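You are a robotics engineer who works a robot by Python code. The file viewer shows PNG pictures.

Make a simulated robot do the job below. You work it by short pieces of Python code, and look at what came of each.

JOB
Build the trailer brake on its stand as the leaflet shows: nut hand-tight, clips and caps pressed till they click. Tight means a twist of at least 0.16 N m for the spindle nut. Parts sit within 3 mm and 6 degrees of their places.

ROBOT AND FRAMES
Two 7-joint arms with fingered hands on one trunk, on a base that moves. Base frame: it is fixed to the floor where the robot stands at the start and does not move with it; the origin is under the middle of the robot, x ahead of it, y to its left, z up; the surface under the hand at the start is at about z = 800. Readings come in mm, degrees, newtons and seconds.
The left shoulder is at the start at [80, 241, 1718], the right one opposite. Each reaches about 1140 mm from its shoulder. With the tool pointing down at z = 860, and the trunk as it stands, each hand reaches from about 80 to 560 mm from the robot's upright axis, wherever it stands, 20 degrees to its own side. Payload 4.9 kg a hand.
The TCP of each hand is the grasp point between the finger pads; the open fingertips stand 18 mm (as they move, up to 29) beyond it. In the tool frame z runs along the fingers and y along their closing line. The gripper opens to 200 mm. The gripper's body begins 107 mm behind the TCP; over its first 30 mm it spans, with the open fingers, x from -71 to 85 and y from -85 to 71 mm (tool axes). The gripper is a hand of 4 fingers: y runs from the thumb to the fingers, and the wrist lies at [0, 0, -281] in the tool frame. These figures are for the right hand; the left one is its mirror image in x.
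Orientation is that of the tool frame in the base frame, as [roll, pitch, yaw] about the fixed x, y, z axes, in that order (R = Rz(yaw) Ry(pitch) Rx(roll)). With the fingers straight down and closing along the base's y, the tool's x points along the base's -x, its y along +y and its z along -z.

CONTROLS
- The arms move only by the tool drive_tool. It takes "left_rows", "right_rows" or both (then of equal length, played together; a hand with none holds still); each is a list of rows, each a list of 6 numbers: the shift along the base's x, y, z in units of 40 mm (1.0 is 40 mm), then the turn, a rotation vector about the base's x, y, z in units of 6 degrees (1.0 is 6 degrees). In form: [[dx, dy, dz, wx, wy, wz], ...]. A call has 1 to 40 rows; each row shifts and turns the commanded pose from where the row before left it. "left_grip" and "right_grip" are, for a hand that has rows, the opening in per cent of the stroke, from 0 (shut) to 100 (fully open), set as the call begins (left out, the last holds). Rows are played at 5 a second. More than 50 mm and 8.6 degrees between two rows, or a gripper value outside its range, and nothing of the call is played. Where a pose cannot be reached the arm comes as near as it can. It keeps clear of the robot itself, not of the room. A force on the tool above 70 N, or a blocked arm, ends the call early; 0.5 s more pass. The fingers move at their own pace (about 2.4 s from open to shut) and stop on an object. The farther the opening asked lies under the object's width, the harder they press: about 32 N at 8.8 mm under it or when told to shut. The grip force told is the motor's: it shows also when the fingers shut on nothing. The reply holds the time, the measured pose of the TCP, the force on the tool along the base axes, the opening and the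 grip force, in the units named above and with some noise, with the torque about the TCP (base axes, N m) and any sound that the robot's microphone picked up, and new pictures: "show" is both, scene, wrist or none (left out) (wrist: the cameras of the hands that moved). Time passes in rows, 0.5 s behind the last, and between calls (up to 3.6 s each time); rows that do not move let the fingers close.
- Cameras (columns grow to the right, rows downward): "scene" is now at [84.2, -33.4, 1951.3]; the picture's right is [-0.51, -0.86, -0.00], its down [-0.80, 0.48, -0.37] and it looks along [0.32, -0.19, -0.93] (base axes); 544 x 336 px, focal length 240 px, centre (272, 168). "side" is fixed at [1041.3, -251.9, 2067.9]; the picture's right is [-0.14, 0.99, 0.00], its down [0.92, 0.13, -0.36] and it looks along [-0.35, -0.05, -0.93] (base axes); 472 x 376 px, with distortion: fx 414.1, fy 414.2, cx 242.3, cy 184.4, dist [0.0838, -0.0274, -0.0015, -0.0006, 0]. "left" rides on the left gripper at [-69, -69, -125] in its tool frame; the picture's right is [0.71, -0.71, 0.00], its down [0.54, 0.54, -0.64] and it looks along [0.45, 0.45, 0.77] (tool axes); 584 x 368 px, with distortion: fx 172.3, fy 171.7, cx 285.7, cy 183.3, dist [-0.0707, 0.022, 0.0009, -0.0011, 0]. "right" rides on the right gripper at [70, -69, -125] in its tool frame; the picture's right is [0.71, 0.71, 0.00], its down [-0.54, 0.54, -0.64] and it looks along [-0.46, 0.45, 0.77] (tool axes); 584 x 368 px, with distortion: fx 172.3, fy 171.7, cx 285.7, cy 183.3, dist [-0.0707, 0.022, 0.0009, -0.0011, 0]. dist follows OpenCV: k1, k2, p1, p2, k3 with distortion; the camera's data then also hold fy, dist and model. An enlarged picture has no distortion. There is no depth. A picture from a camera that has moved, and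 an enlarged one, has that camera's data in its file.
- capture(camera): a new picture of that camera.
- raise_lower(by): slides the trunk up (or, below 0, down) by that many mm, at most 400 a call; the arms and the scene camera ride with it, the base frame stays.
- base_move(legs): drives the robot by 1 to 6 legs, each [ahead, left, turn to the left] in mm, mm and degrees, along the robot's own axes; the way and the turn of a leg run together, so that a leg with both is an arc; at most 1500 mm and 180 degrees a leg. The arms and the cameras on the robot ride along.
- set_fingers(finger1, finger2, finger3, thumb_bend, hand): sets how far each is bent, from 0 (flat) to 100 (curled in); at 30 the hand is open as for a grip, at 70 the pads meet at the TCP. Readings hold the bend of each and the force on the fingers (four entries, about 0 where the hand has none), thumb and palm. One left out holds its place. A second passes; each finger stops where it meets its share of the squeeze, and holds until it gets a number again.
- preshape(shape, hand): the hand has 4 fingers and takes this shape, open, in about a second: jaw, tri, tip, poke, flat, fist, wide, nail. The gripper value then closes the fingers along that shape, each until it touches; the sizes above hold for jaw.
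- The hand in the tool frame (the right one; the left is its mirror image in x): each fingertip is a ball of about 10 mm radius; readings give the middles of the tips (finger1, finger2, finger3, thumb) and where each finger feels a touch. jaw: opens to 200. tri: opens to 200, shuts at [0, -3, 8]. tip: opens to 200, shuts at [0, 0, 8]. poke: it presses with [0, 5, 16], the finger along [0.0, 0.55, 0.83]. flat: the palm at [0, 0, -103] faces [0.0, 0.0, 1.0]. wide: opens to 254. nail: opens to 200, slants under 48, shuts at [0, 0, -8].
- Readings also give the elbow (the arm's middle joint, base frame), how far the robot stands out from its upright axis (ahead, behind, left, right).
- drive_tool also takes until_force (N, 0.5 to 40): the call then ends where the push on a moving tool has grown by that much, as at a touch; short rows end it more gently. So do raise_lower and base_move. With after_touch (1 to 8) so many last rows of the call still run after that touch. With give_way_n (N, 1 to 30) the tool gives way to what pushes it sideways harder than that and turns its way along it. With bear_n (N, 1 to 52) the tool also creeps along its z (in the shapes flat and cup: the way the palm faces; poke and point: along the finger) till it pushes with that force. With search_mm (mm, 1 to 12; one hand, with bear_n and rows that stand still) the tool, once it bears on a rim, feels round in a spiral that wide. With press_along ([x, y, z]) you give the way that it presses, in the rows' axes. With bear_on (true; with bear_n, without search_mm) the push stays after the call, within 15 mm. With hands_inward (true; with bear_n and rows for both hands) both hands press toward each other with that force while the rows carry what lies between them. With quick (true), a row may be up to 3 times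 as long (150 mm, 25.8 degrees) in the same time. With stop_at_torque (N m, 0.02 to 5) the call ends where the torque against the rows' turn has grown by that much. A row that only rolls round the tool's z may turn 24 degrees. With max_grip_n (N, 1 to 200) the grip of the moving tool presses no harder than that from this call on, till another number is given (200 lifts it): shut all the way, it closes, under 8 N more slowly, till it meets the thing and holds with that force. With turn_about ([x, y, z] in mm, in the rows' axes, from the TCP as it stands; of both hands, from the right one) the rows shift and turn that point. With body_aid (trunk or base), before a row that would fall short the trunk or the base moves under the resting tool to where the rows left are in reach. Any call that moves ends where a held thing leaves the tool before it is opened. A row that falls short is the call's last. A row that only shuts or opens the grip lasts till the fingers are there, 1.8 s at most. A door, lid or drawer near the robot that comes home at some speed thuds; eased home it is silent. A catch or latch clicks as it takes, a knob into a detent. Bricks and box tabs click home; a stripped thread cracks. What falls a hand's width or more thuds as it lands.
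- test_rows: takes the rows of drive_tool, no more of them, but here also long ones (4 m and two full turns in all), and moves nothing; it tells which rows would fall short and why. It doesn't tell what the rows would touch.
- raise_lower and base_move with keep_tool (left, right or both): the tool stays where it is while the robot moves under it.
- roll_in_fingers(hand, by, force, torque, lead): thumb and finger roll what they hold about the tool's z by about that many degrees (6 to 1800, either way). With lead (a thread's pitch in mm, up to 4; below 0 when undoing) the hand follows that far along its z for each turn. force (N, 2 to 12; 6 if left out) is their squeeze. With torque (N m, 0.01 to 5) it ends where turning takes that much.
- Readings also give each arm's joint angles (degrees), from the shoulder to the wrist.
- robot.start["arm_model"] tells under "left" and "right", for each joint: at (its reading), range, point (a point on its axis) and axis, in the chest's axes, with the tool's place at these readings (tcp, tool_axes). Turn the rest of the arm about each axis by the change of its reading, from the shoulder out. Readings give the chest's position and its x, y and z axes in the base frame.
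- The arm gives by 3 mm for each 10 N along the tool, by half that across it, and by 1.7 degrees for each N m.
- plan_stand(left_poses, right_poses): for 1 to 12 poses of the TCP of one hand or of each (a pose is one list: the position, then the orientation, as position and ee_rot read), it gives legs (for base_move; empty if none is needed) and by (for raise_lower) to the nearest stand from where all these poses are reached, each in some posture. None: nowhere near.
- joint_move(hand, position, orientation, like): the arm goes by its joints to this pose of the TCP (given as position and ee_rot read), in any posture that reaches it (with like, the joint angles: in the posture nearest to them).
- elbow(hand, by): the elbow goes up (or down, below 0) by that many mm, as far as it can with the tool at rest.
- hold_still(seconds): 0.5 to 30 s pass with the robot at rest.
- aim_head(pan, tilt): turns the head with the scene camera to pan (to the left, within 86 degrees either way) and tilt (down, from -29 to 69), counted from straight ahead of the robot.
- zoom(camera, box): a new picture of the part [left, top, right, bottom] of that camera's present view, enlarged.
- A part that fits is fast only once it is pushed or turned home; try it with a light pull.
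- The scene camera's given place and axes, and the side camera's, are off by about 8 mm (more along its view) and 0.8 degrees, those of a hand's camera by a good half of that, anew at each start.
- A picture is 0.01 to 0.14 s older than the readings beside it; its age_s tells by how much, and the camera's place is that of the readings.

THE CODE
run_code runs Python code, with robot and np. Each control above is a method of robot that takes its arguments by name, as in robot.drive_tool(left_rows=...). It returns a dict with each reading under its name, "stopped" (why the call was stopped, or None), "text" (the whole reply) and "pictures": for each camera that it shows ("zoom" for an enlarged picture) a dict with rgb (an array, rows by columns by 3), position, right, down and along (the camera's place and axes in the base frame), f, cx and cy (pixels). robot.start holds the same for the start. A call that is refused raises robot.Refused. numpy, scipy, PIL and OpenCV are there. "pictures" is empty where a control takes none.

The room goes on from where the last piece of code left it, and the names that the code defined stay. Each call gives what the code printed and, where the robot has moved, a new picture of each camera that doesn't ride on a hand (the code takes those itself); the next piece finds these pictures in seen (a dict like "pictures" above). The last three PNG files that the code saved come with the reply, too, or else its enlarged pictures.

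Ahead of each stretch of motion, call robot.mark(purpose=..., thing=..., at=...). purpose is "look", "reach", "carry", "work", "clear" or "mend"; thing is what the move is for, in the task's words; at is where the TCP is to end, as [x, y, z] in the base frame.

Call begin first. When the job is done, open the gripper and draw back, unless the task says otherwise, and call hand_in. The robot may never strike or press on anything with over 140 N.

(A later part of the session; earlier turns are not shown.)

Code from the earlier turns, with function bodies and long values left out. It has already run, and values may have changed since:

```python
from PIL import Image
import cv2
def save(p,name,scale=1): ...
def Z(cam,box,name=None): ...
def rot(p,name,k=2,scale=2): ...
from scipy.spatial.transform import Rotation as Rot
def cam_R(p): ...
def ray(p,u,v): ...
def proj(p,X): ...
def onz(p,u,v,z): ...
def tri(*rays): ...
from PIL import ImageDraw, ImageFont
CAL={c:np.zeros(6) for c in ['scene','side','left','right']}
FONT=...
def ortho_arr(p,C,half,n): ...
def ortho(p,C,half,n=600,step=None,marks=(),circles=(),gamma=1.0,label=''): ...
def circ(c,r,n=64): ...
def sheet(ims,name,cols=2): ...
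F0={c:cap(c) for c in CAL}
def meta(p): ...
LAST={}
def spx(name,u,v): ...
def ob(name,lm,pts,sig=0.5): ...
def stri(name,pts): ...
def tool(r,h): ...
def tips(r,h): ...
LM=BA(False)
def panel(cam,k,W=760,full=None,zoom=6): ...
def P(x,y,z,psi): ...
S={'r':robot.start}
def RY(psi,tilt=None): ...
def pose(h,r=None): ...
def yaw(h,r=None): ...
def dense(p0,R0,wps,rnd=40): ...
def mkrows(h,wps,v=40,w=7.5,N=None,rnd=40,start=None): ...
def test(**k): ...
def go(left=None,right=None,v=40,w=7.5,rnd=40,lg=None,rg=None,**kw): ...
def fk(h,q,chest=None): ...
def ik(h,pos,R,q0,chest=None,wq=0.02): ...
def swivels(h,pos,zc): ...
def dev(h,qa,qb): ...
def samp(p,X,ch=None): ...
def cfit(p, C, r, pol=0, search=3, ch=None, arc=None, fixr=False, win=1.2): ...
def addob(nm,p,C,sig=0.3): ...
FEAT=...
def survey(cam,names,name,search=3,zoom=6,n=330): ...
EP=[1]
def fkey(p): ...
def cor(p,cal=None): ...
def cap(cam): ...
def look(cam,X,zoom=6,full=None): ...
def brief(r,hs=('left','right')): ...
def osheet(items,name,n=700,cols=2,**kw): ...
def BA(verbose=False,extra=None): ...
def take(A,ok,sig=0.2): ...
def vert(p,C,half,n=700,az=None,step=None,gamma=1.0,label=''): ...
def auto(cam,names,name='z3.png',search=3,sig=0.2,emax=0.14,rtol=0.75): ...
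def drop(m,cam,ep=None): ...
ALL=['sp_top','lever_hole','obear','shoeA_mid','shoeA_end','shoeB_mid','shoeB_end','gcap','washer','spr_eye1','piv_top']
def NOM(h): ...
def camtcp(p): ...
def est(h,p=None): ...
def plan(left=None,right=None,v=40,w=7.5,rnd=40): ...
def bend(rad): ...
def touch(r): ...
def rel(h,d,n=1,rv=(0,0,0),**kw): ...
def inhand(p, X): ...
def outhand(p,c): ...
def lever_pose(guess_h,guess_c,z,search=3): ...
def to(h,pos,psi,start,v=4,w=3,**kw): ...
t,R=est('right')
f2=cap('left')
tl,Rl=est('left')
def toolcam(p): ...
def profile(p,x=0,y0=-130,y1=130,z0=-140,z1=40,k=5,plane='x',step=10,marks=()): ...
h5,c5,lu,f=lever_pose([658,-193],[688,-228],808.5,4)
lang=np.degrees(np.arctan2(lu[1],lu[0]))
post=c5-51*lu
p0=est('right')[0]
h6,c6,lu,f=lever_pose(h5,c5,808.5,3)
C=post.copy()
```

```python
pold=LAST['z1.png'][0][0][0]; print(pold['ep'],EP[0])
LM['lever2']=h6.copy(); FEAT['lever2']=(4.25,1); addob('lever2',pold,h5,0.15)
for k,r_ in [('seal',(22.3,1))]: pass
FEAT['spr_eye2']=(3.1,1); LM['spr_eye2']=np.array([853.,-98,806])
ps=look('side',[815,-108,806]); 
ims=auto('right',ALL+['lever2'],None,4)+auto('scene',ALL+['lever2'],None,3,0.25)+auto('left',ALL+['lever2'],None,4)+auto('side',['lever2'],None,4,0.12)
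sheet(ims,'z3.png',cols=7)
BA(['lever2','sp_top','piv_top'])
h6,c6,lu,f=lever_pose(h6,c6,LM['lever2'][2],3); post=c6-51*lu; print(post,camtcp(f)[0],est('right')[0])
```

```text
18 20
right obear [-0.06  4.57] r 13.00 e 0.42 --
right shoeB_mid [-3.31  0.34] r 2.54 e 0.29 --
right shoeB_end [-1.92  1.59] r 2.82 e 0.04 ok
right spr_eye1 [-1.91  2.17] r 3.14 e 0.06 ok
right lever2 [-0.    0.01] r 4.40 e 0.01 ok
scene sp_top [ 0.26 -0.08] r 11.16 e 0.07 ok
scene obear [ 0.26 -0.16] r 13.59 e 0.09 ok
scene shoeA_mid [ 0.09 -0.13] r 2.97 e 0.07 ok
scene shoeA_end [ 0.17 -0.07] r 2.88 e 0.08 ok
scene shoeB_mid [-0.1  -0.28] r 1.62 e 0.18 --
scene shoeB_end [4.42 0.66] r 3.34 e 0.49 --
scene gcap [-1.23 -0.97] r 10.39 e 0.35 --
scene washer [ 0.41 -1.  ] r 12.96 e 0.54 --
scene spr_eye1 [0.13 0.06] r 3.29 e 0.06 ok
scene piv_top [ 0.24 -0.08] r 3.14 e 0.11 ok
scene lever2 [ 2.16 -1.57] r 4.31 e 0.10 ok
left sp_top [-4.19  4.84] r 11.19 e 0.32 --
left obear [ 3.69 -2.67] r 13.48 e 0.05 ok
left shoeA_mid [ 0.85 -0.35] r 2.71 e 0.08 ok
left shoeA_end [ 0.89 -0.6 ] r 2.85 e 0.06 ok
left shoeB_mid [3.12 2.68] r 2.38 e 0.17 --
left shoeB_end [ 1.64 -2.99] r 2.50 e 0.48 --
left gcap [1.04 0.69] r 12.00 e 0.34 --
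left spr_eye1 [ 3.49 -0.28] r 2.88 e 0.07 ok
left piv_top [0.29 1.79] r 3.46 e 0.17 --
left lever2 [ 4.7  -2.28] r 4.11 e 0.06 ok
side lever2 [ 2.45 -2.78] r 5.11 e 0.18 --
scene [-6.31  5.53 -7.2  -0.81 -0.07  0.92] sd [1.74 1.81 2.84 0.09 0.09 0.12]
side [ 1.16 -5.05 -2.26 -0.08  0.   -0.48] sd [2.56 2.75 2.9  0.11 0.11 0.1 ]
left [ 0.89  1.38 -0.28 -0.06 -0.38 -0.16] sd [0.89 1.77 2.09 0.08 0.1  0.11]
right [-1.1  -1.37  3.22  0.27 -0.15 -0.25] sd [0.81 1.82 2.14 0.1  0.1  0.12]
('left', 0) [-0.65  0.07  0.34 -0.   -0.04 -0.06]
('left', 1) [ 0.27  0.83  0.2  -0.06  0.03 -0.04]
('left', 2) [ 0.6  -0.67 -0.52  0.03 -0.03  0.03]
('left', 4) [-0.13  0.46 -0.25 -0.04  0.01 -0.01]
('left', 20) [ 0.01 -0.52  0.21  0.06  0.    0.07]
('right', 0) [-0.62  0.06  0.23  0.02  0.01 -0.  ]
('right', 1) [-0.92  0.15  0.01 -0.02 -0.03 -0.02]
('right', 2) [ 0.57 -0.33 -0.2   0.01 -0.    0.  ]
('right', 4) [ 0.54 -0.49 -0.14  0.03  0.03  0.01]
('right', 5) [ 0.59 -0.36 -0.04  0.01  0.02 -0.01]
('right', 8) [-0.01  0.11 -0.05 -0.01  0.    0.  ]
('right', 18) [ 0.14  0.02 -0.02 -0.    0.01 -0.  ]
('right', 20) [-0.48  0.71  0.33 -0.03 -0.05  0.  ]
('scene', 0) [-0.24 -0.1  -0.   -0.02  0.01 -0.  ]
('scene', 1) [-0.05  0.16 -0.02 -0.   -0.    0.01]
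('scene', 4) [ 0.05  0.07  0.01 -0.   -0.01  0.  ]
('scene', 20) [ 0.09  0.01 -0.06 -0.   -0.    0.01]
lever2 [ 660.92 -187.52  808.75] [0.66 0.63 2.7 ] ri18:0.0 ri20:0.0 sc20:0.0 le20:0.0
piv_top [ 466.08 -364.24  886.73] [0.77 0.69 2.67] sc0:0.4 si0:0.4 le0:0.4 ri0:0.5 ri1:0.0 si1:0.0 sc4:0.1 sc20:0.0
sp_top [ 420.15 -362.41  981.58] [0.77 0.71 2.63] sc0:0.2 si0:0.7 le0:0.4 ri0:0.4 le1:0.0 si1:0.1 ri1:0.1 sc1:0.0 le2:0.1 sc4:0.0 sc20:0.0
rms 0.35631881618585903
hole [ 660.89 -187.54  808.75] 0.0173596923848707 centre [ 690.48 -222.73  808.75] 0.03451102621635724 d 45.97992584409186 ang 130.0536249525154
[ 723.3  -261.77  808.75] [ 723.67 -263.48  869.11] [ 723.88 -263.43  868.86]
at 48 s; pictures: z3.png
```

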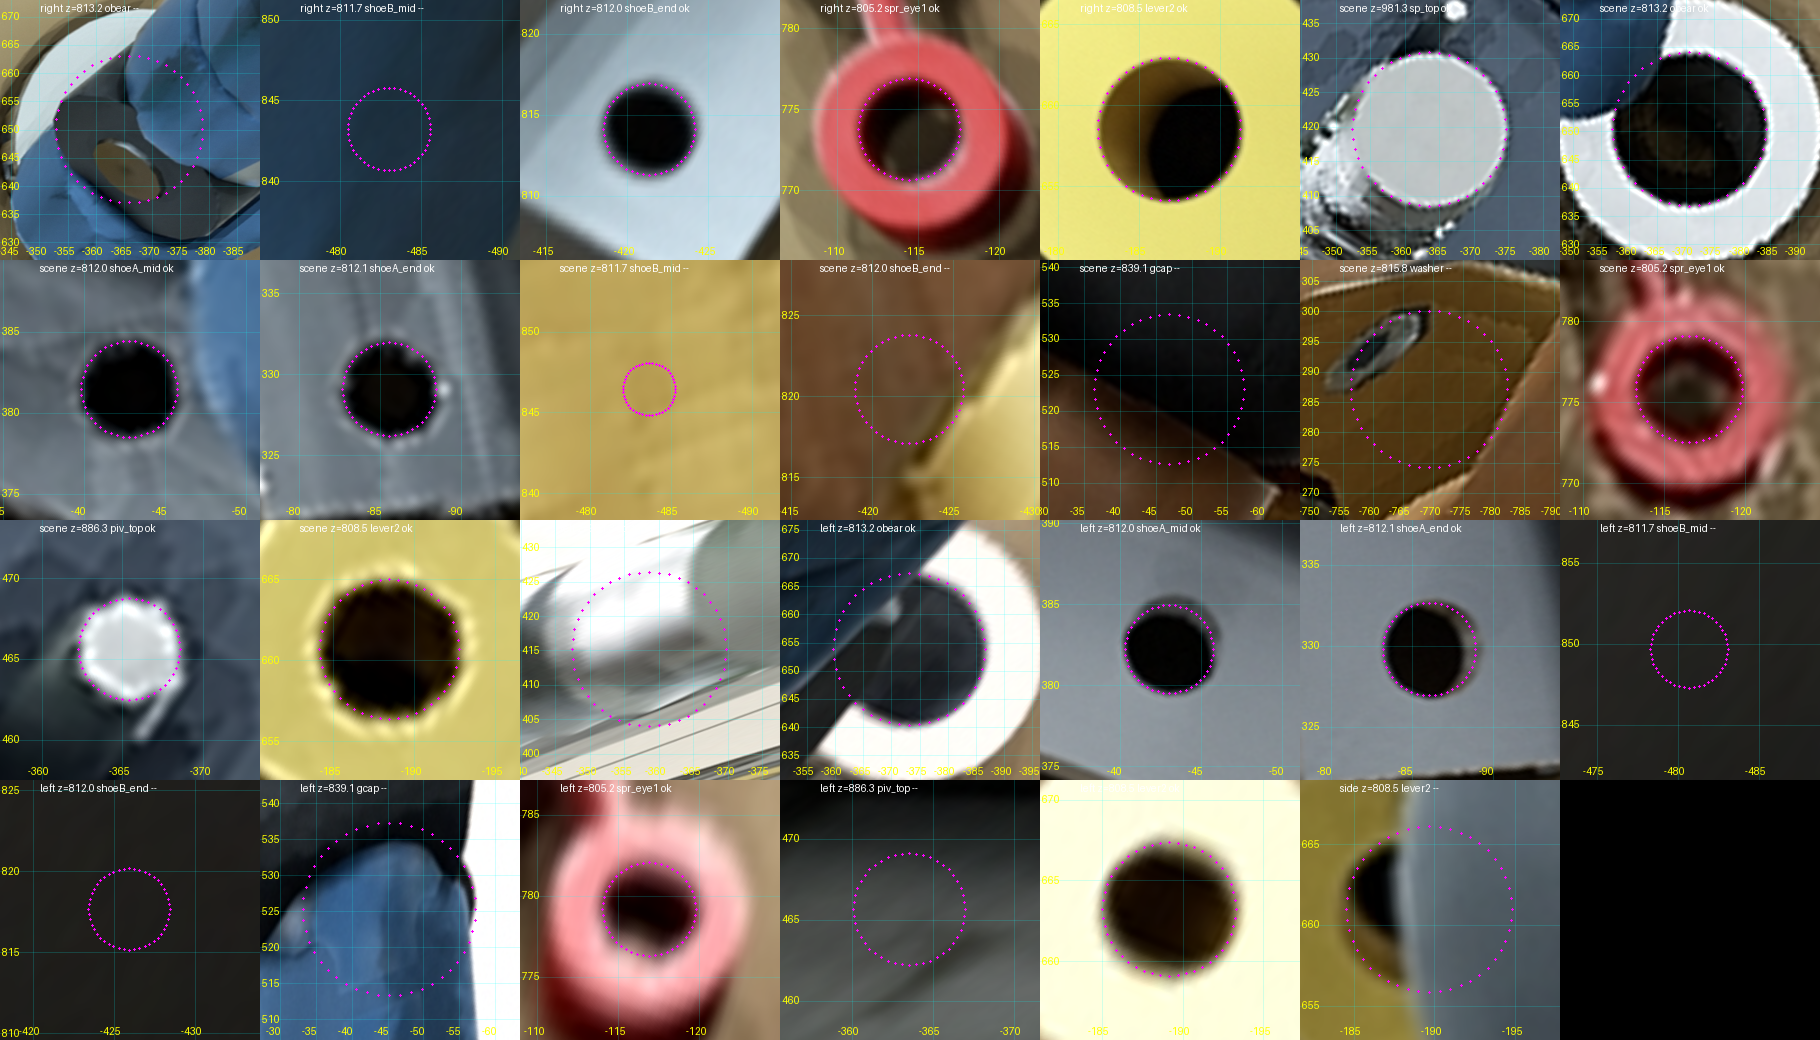

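```python
lang=np.degrees(np.arctan2(lu[1],lu[0]))
robot.mark(purpose="reach",thing="brake lever",at=[float(post[0]),float(post[1]),829.5])
r=to('right',[post[0],post[1],829.5],lang,est('right'),v=5,right_grip=13)
h6,c6,lu,f=lever_pose(h6,c6,808.75,3); post=c6-51*lu; t,R=camtcp(f); print(post,t,R.inv().apply(post-t))
save(look('right',[post[0],post[1],820],3.5),'z1.png',2)
```

```text
> right joints allow a turn about the tool's z of: [210.0, -170.0]
t=50.8 right [723.6, -263.5, 828.8] [-179.8, 0.0, 129.9] F [0.5, 0.4, -0.2] T [0.02, 0.03, 0.0] w 36.6 g 3.5
    bend [0.0, 64.0, 0.0, 61.0] ff [0.0, 0.0, 0.0, 0.0, 0.0, 0.0] tips [[146.0, 0.2, -13.6], [0.0, 24.1, 8.7], [-144.8, -0.4, -13.6], [-1.0, -32.0, 7.5]] j [33.3, 33.4, -55.0, 67.7, 26.7, -88.7, -23.9] el [319.8, -360.0, 1158.1]
hole [ 660.67 -187.26  808.75] 0.020890427200333208 centre [ 690.32 -222.43  808.75] 0.0454724977997043 d 46.0080805573933 ang 130.1335045362419
[ 723.2  -261.42  808.75] [ 722.52 -263.16  829.8 ] [ 0.92  1.71 21.04]
at 51 s; pictures: scene, side, z1.png
```

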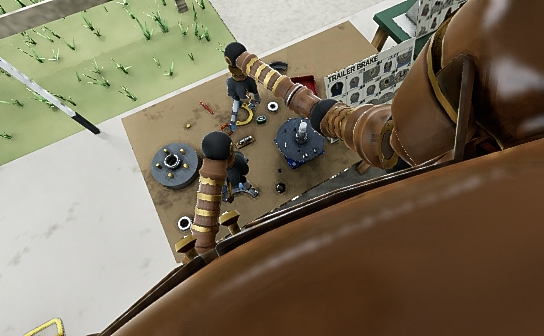

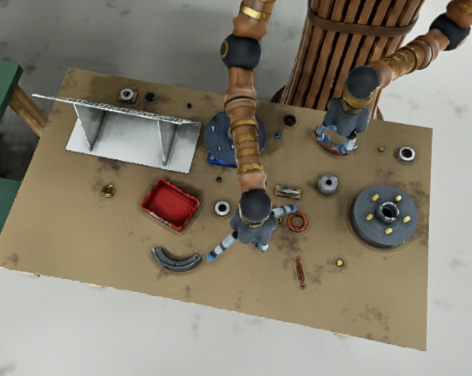

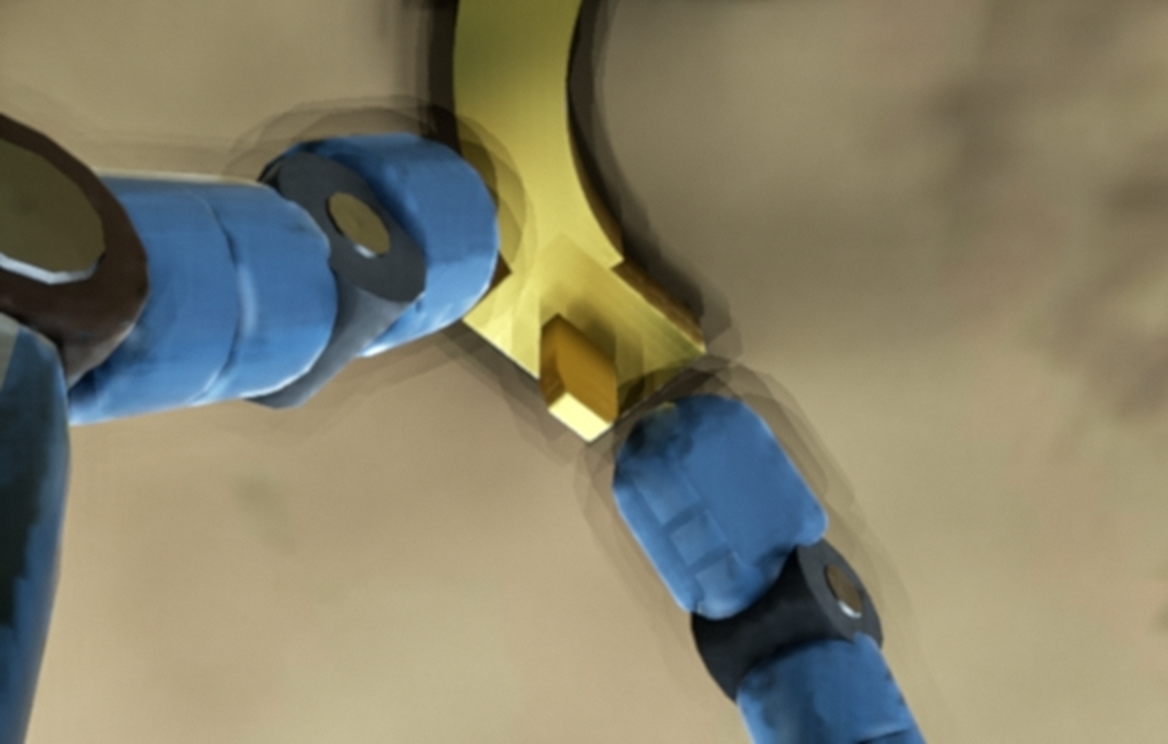

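```python
Z6=[0.]*6
r=brief(robot.drive_tool(right_rows=[[0.7/40,1.7/40,0,0,0,0],Z6,Z6,Z6,Z6],right_grip=0),['right']); touch(r)
h7,c7,lu,f=lever_pose(h6,c6,808.75,3); cH=inhand(f,h7); cC=inhand(f,c7)
save(look('right',[post[0],post[1],820],3.5),'z1.png',2)
```

```text
> right joints allow a turn about the tool's z of: [210.0, -170.0]
t=52.4 right [725.2, -262.9, 827.7] [-179.8, 0.0, 129.9] F [1.7, 1.0, -0.4] T [-0.03, 0.01, -0.05] w 13.6 g 14.7
    bend [0.0, 67.0, 0.0, 69.0] ff [0.1, 5.5, 0.0, 0.1, 5.7, 0.0] tips [[143.9, -0.2, -12.1], [-0.5, 18.0, 6.0], [-141.3, 0.5, -9.8], [0.6, -6.9, 5.6]] j [32.9, 33.5, -54.9, 67.3, 26.7, -88.4, -23.8] el [322.2, -355.9, 1156.6]
right_touch: [-, [3.1, 10.5, 7.3], -, [2.3, -0.1, 6.3]]
hole [ 658.06 -184.69  808.75] 0.3272338808269495 centre [ 689.22 -214.89  808.75] 0.03015815739037353 d 43.38905770404292 ang 135.89152259632522
at 52 s; pictures: scene, side, z1.png
```

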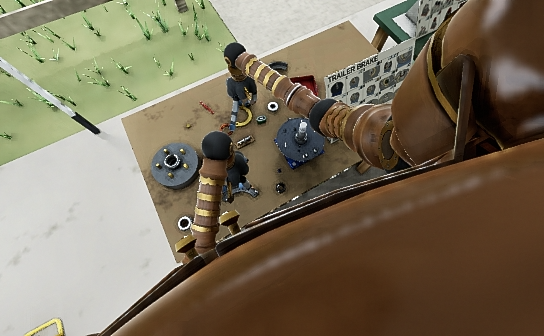

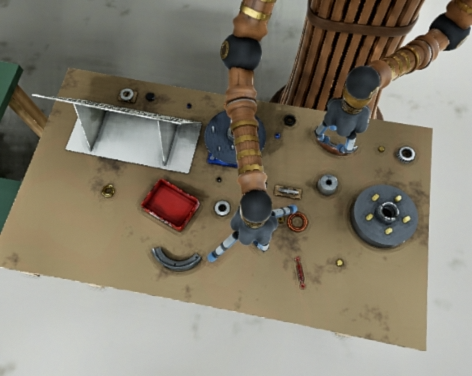

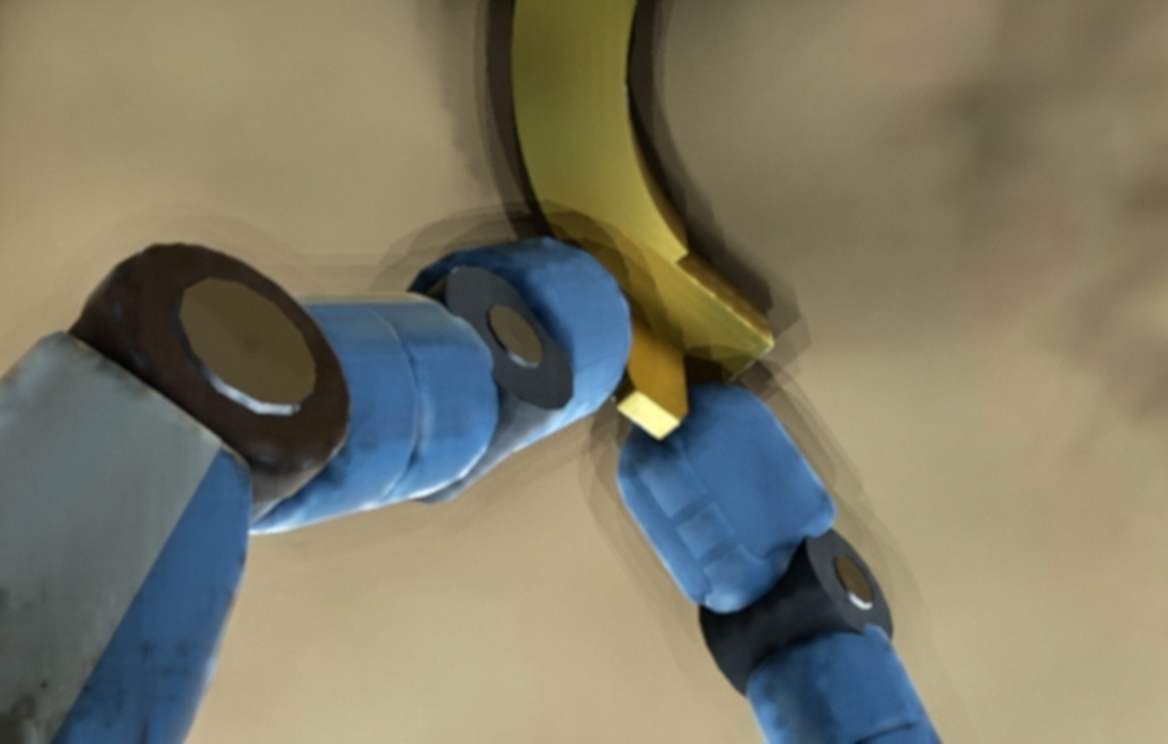

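```python
r=brief(robot.hold_still(seconds=1.0),['right']); touch(r)
h7,c7,lu,f=lever_pose([659,-180],c7,808.75,5); cH=inhand(f,h7); cC=inhand(f,c7)
save(look('right',[post[0],post[1],820],3.5),'z1.png',2)
C=[690,-225,808.75]; osheet([(look('right',C,1.5),C,70),(look('scene',C,6),C,70)],'z2.png',marks=[h7,c7])
```

```text
t=53.4 right [722.9, -263.5, 827.3] [-179.8, 0.0, 129.8] F [0.7, 0.4, 0.2] T [0.0, -0.01, 0.0] w 0.0 g 0.1
    bend [0.0, 69.0, 0.0, 70.0] ff [0.1, 1.1, 0.0, 0.0, 0.0, 0.0] tips [[145.5, 0.1, -13.5], [0.3, 12.5, 8.4], [-146.5, -0.4, -12.8], [-0.1, -6.2, 8.4]] j [32.9, 33.5, -54.9, 67.4, 26.7, -88.5, -23.7] el [322.4, -355.3, 1158.8]
right_touch: [-, [3.0, 8.7, 16.1], -, -]
hole [ 654.18 -181.31  808.75] 0.551726169134013 centre [ 683.11 -211.59  808.75] 0.03485575965929066 d 41.87990841363529 ang 133.68698844906342
at 53 s; pictures: scene, side, z1.png, z2.png
```

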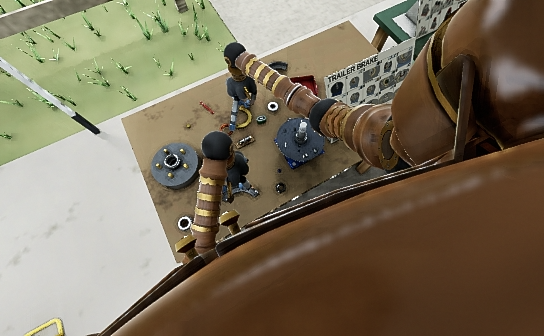

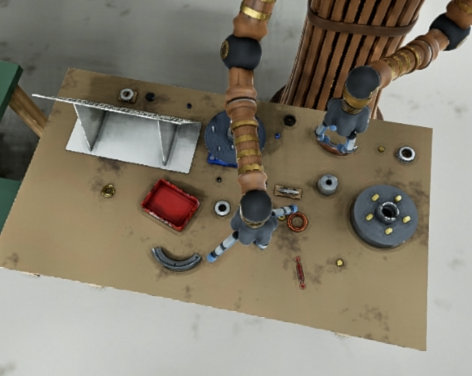

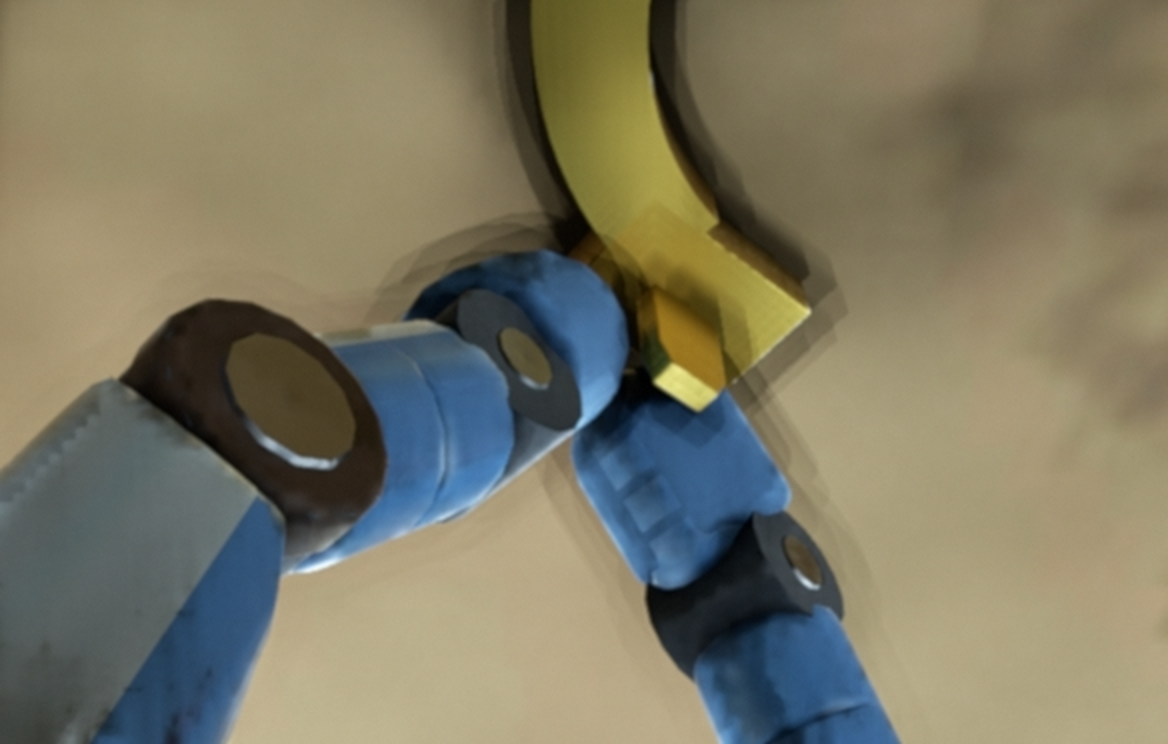

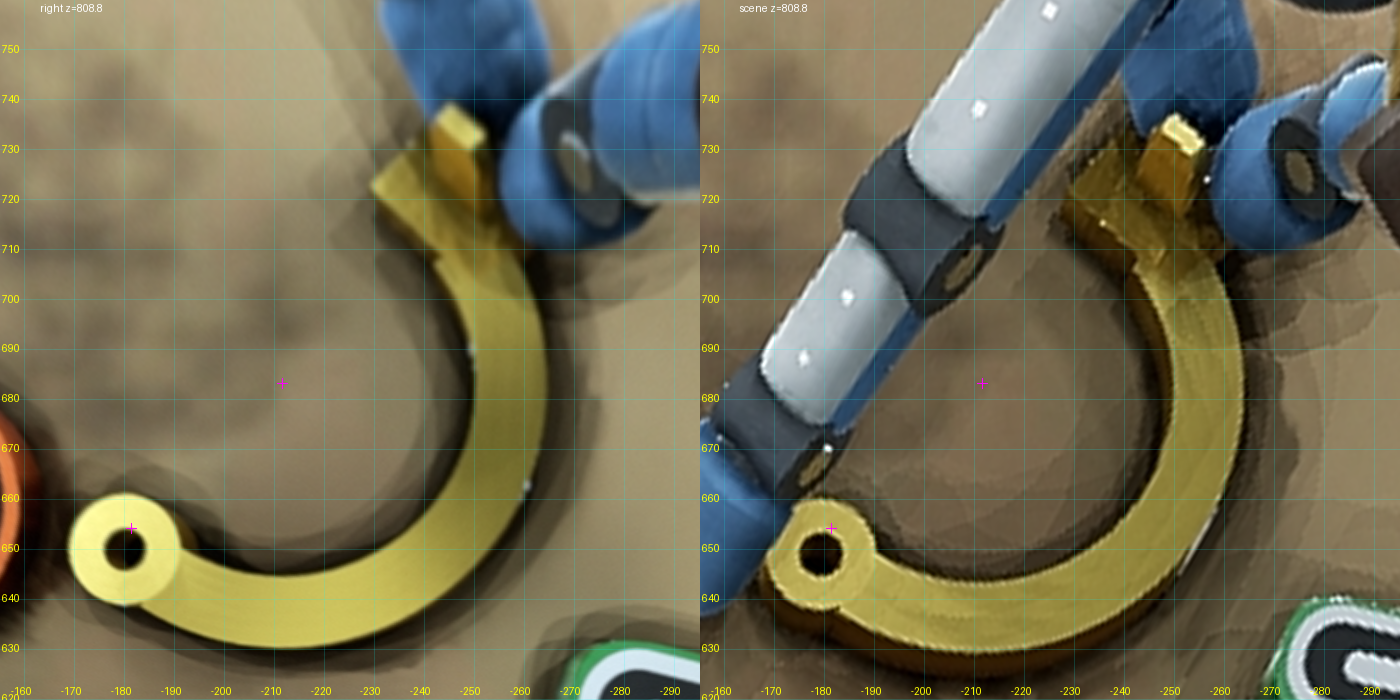

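```python
t,R=est('right'); p=look('right',t+R.apply([0,0,0]),3.5); q=toolcam(p)
im=Image.fromarray(p['rgb']).resize((584*3,372*3),Image.LANCZOS); d=ImageDraw.Draw(im)
def dot(X,col,r=2):
    u,v=(proj(q,X)[0]+0.5)*3; d.ellipse([u-r,v-r,u+r,v+r],fill=col)
for c in S['r']['right_fingertips'][1::2]:
    c=np.array(c); v=c-q['position']; v/=np.linalg.norm(v); a=np.cross(v,[0,0,1.]);a/=np.linalg.norm(a);b=np.cross(v,a)
    for th in np.linspace(0,6.28,60): dot(c+10*(a*np.cos(th)+b*np.sin(th)),(255,0,255))
    dot(c,(255,255,0),4)
for s in np.arange(-4,30,2.): 
    dot([0,12.5+s*np.sin(np.radians(28))-9*np.cos(np.radians(28)),8.4-s*np.cos(np.radians(28))-9*np.sin(np.radians(28))],(255,0,0),3)
im.save('z1.png')
for h in ('right','left'): print(h,toolcam(cap(h))['position'])
```

```text
right [  67.8   -69.35 -121.65]
left [ -68.05  -69.31 -126.1 ]
at 53 s; pictures: z1.png
```

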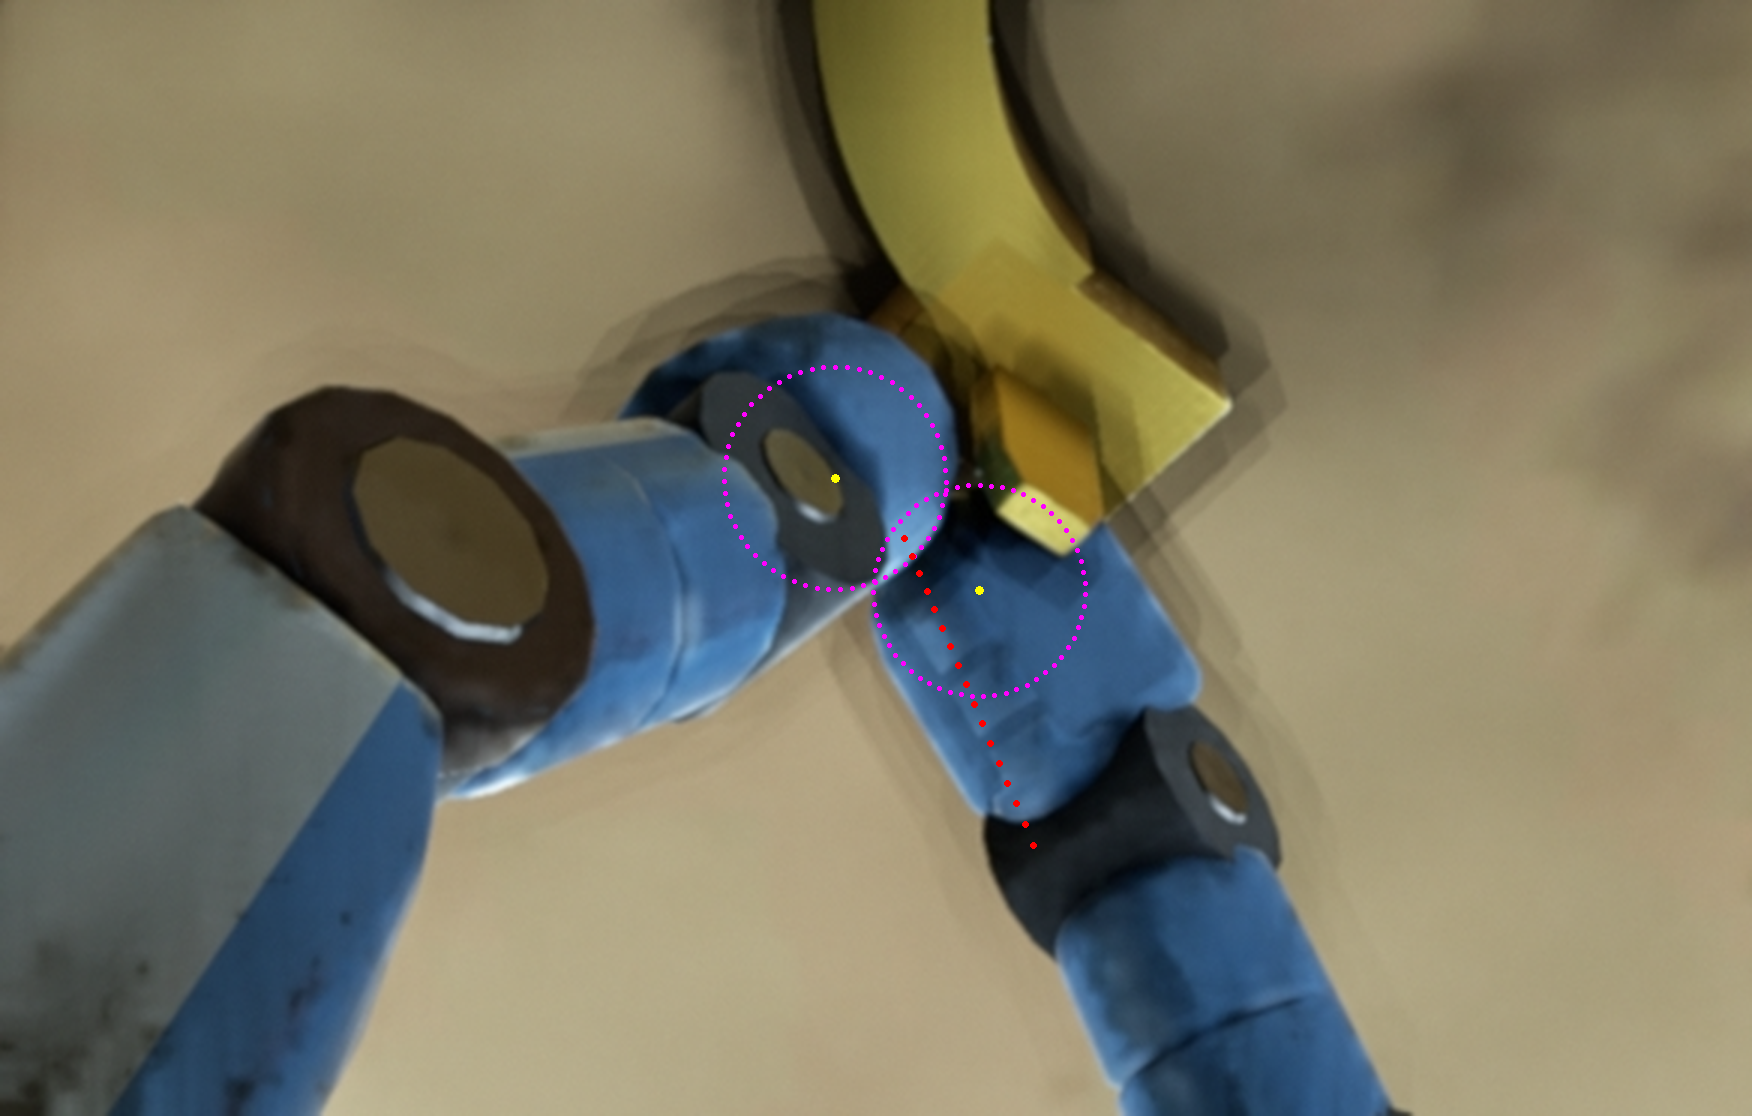

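```python
h7,c7,lu,f=lever_pose([650,-180],[683.1,-211.6],808.75,2); lang=np.degrees(np.arctan2(lu[1],lu[0])); post=c7-51*lu; print(post)
robot.mark(purpose="mend",thing="brake lever",at=[float(post[0]),float(post[1]),855])
p0=est('right')[0]
r=go(right=[([p0[0],p0[1],852],132),([post[0],post[1],855],lang+45)],v=15,w=7.5,rnd=6,rg=30)
r=brief(robot.preshape(shape='jaw',hand='right'),['right'])
h7,c7,lu,f=lever_pose(h7,c7,808.75,3); lang=np.degrees(np.arctan2(lu[1],lu[0])); post=c7-51*lu; t,R=camtcp(f); print(post,t,R.inv().apply(post-t))
save(f,'z1.png',2)
```

```text
hole [ 650.14 -179.8   808.75] 0.019908292505334147 centre [ 683.11 -211.61  808.75] 0.02858491818776511 d 45.81081741645394 ang 136.02676288735628
[ 719.82 -247.02  808.75]
  > right joints allow a turn about the tool's z of: [260.0, -120.0]
t=56.1 right [719.2, -245.4, 854.9] [-179.9, -0.1, -178.8] F [0.4, 0.3, -0.6] T [-0.02, 0.05, 0.01] w 58.1 g 0.1
    bend [0.0, 58.0, 0.0, 58.0] ff [0.0, 0.0, 0.0, 0.1, 0.0, 0.1] tips [[145.5, 0.1, -13.5], [-0.3, 40.2, 9.5], [-146.5, -0.4, -12.8], [0.4, -39.7, 8.4]] j [37.6, 37.5, -66.3, 72.2, 33.6, -89.5, -68.1] el [329.8, -380.8, 1172.5]
t=57.0 right [719.3, -245.3, 854.9] [-179.9, -0.2, -178.9] F [0.3, 0.7, -0.2] T [-0.02, -0.01, 0.0] w 190.1 g 0.0
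    bend [29.0, 31.0, 29.0, 32.0] ff [0.0, 0.0, 0.1, 0.0, 0.0, 0.1] tips [[110.6, 0.2, 7.8], [0.2, 107.9, 8.5], [-110.5, 0.0, 8.2], [0.9, -109.2, 7.6]] j [37.6, 37.5, -66.3, 72.2, 33.6, -89.5, -68.0] el [329.8, -380.8, 1172.5]
hole [ 648.42 -178.84  808.75] 0.03181659943667858 centre [ 681.76 -210.7   808.75] 0.04350381565998933 d 46.1118664055116 ang 136.2963727277554
[ 718.63 -245.93  808.75] [ 718.58 -244.04  854.15] [-0.14 -1.79 45.4 ]
at 57 s; pictures: scene, side, z1.png
```

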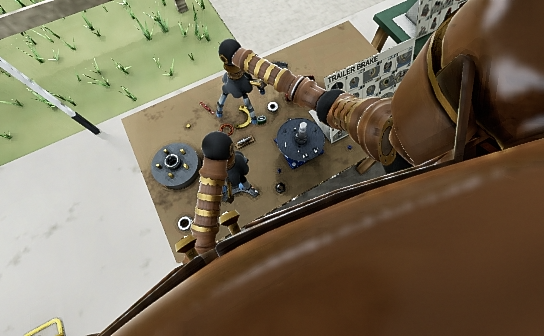

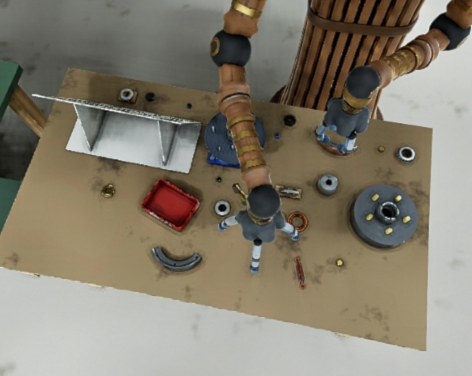

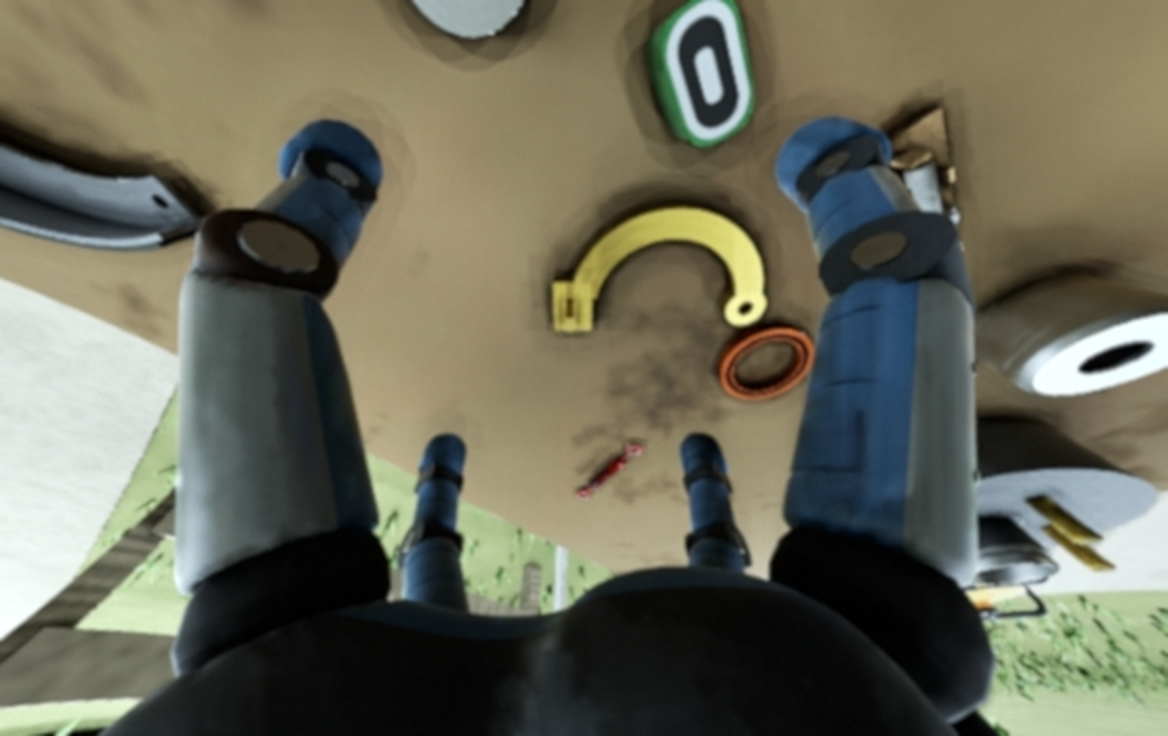

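```python
robot.mark(purpose="reach",thing="brake lever",at=[float(post[0]),float(post[1]),829])
r=to('right',[post[0],post[1],829.3],lang+45,(t,R),v=2.6,right_grip=11)
f=cap('right'); t,R=camtcp(f); print(t)
C=[690,-225,808.75]; osheet([(look('right',C,1.5),C,70),(look('scene',C,6),C,70)],'z2.png',marks=[h7,c7])
p=look('right',[post[0],post[1],820],3.5); save(p,'z1.png',2)
```

```text
> right joints allow a turn about the tool's z of: [260.0, -120.0]
t=63.1 right [719.7, -247.3, 831.4] [179.9, 0.0, -178.5] F [-0.2, -0.9, -0.3] T [0.02, 0.01, -0.01] w 22.1 g 0.1
    bend [66.0, 66.0, 66.0, 65.0] ff [0.0, 0.0, 0.0, 0.1, 0.0, 0.0] tips [[21.0, -0.3, 8.6], [0.1, 20.0, 8.0], [-21.0, -0.4, 8.9], [0.4, -21.4, 8.5]] j [37.1, 37.7, -67.4, 68.9, 34.5, -86.2, -68.9] el [328.8, -381.8, 1173.0]
[ 720.21 -245.19  831.95]
at 63 s; pictures: scene, side, z2.png, z1.png
```

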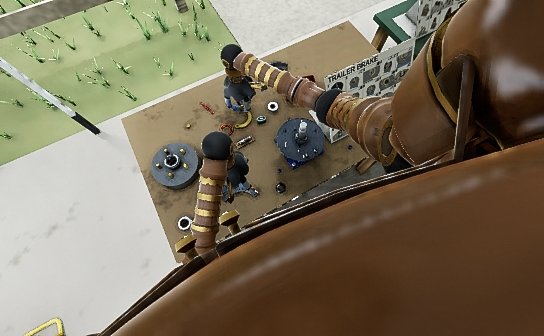

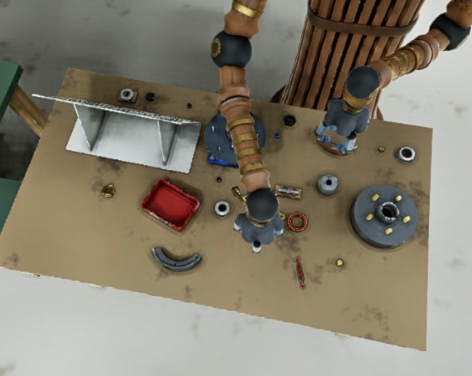

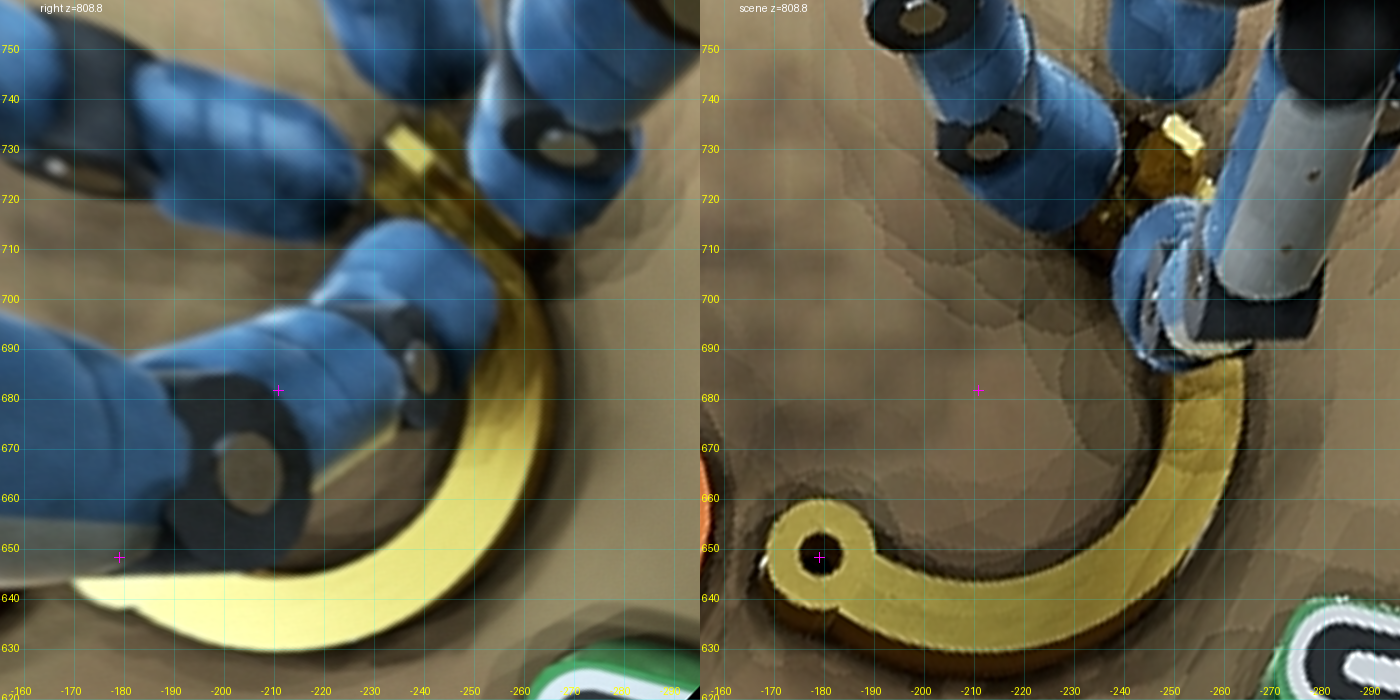

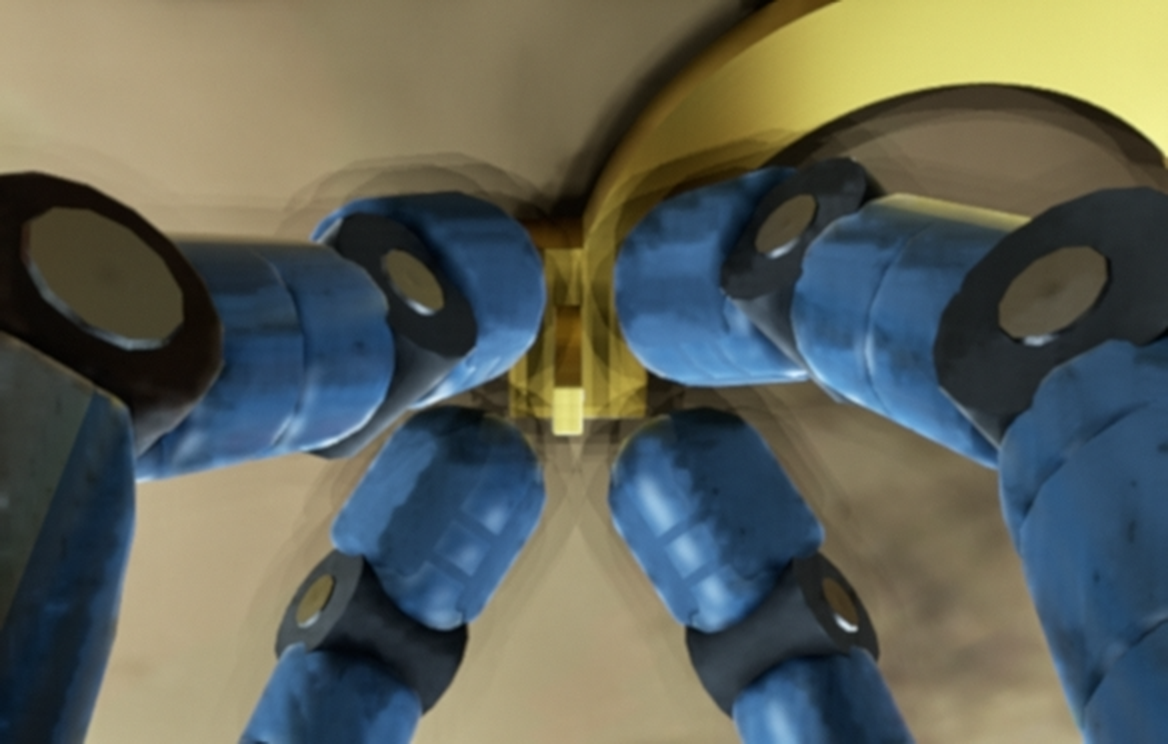

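```python
r=rel('right',[0.9,-0.9,-2.3],2)
r=brief(robot.drive_tool(right_rows=[Z6]*8,right_grip=0),['right']); touch(r)
p=look('right',[post[0],post[1],820],3.5); save(p,'z1.png',2)
C=[690,-225,808.75]; osheet([(look('right',C,1.5),C,70),(look('scene',C,6),C,70)],'z2.png',marks=[h7,c7])
```

```text
> right joints allow a turn about the tool's z of: [260.0, -120.0]
t=63.9 right [720.1, -247.7, 829.5] [179.9, 0.0, -178.5] F [0.2, -0.2, -0.1] T [0.0, 0.0, -0.02] w 22.1 g 0.0
    bend [66.0, 66.0, 66.0, 65.0] ff [0.1, 0.0, 0.0, 0.1, 0.0, 0.1] tips [[21.0, -0.3, 8.6], [0.1, 20.0, 8.0], [-21.0, -0.4, 8.9], [0.4, -21.4, 8.5]] j [36.8, 37.8, -67.3, 68.2, 34.6, -85.7, -69.1] el [333.2, -383.5, 1175.6]
  > right joints allow a turn about the tool's z of: [260.0, -120.0]
t=66.4 right [719.9, -247.7, 829.2] [179.9, 0.0, -178.5] F [0.5, 0.4, 0.1] T [0.0, 0.0, -0.01] w 6.7 g 21.8
    bend [70.0, 70.0, 70.0, 68.0] ff [22.0, 22.4, 21.3, 0.0, 23.8, 0.0] tips [[11.8, 0.1, 6.9], [0.2, 11.1, 7.5], [-11.7, -0.5, 7.8], [0.8, -11.0, 7.5]] j [36.8, 37.8, -67.3, 68.2, 34.6, -85.7, -69.1] el [333.2, -383.5, 1175.6]
right_touch: [[6.0, -0.9, 6.0], [-0.7, 6.4, 7.0], [-5.3, 0.7, 8.2], [0.8, -6.5, 6.9]]
at 66 s; pictures: scene, side, z1.png, z2.png
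```

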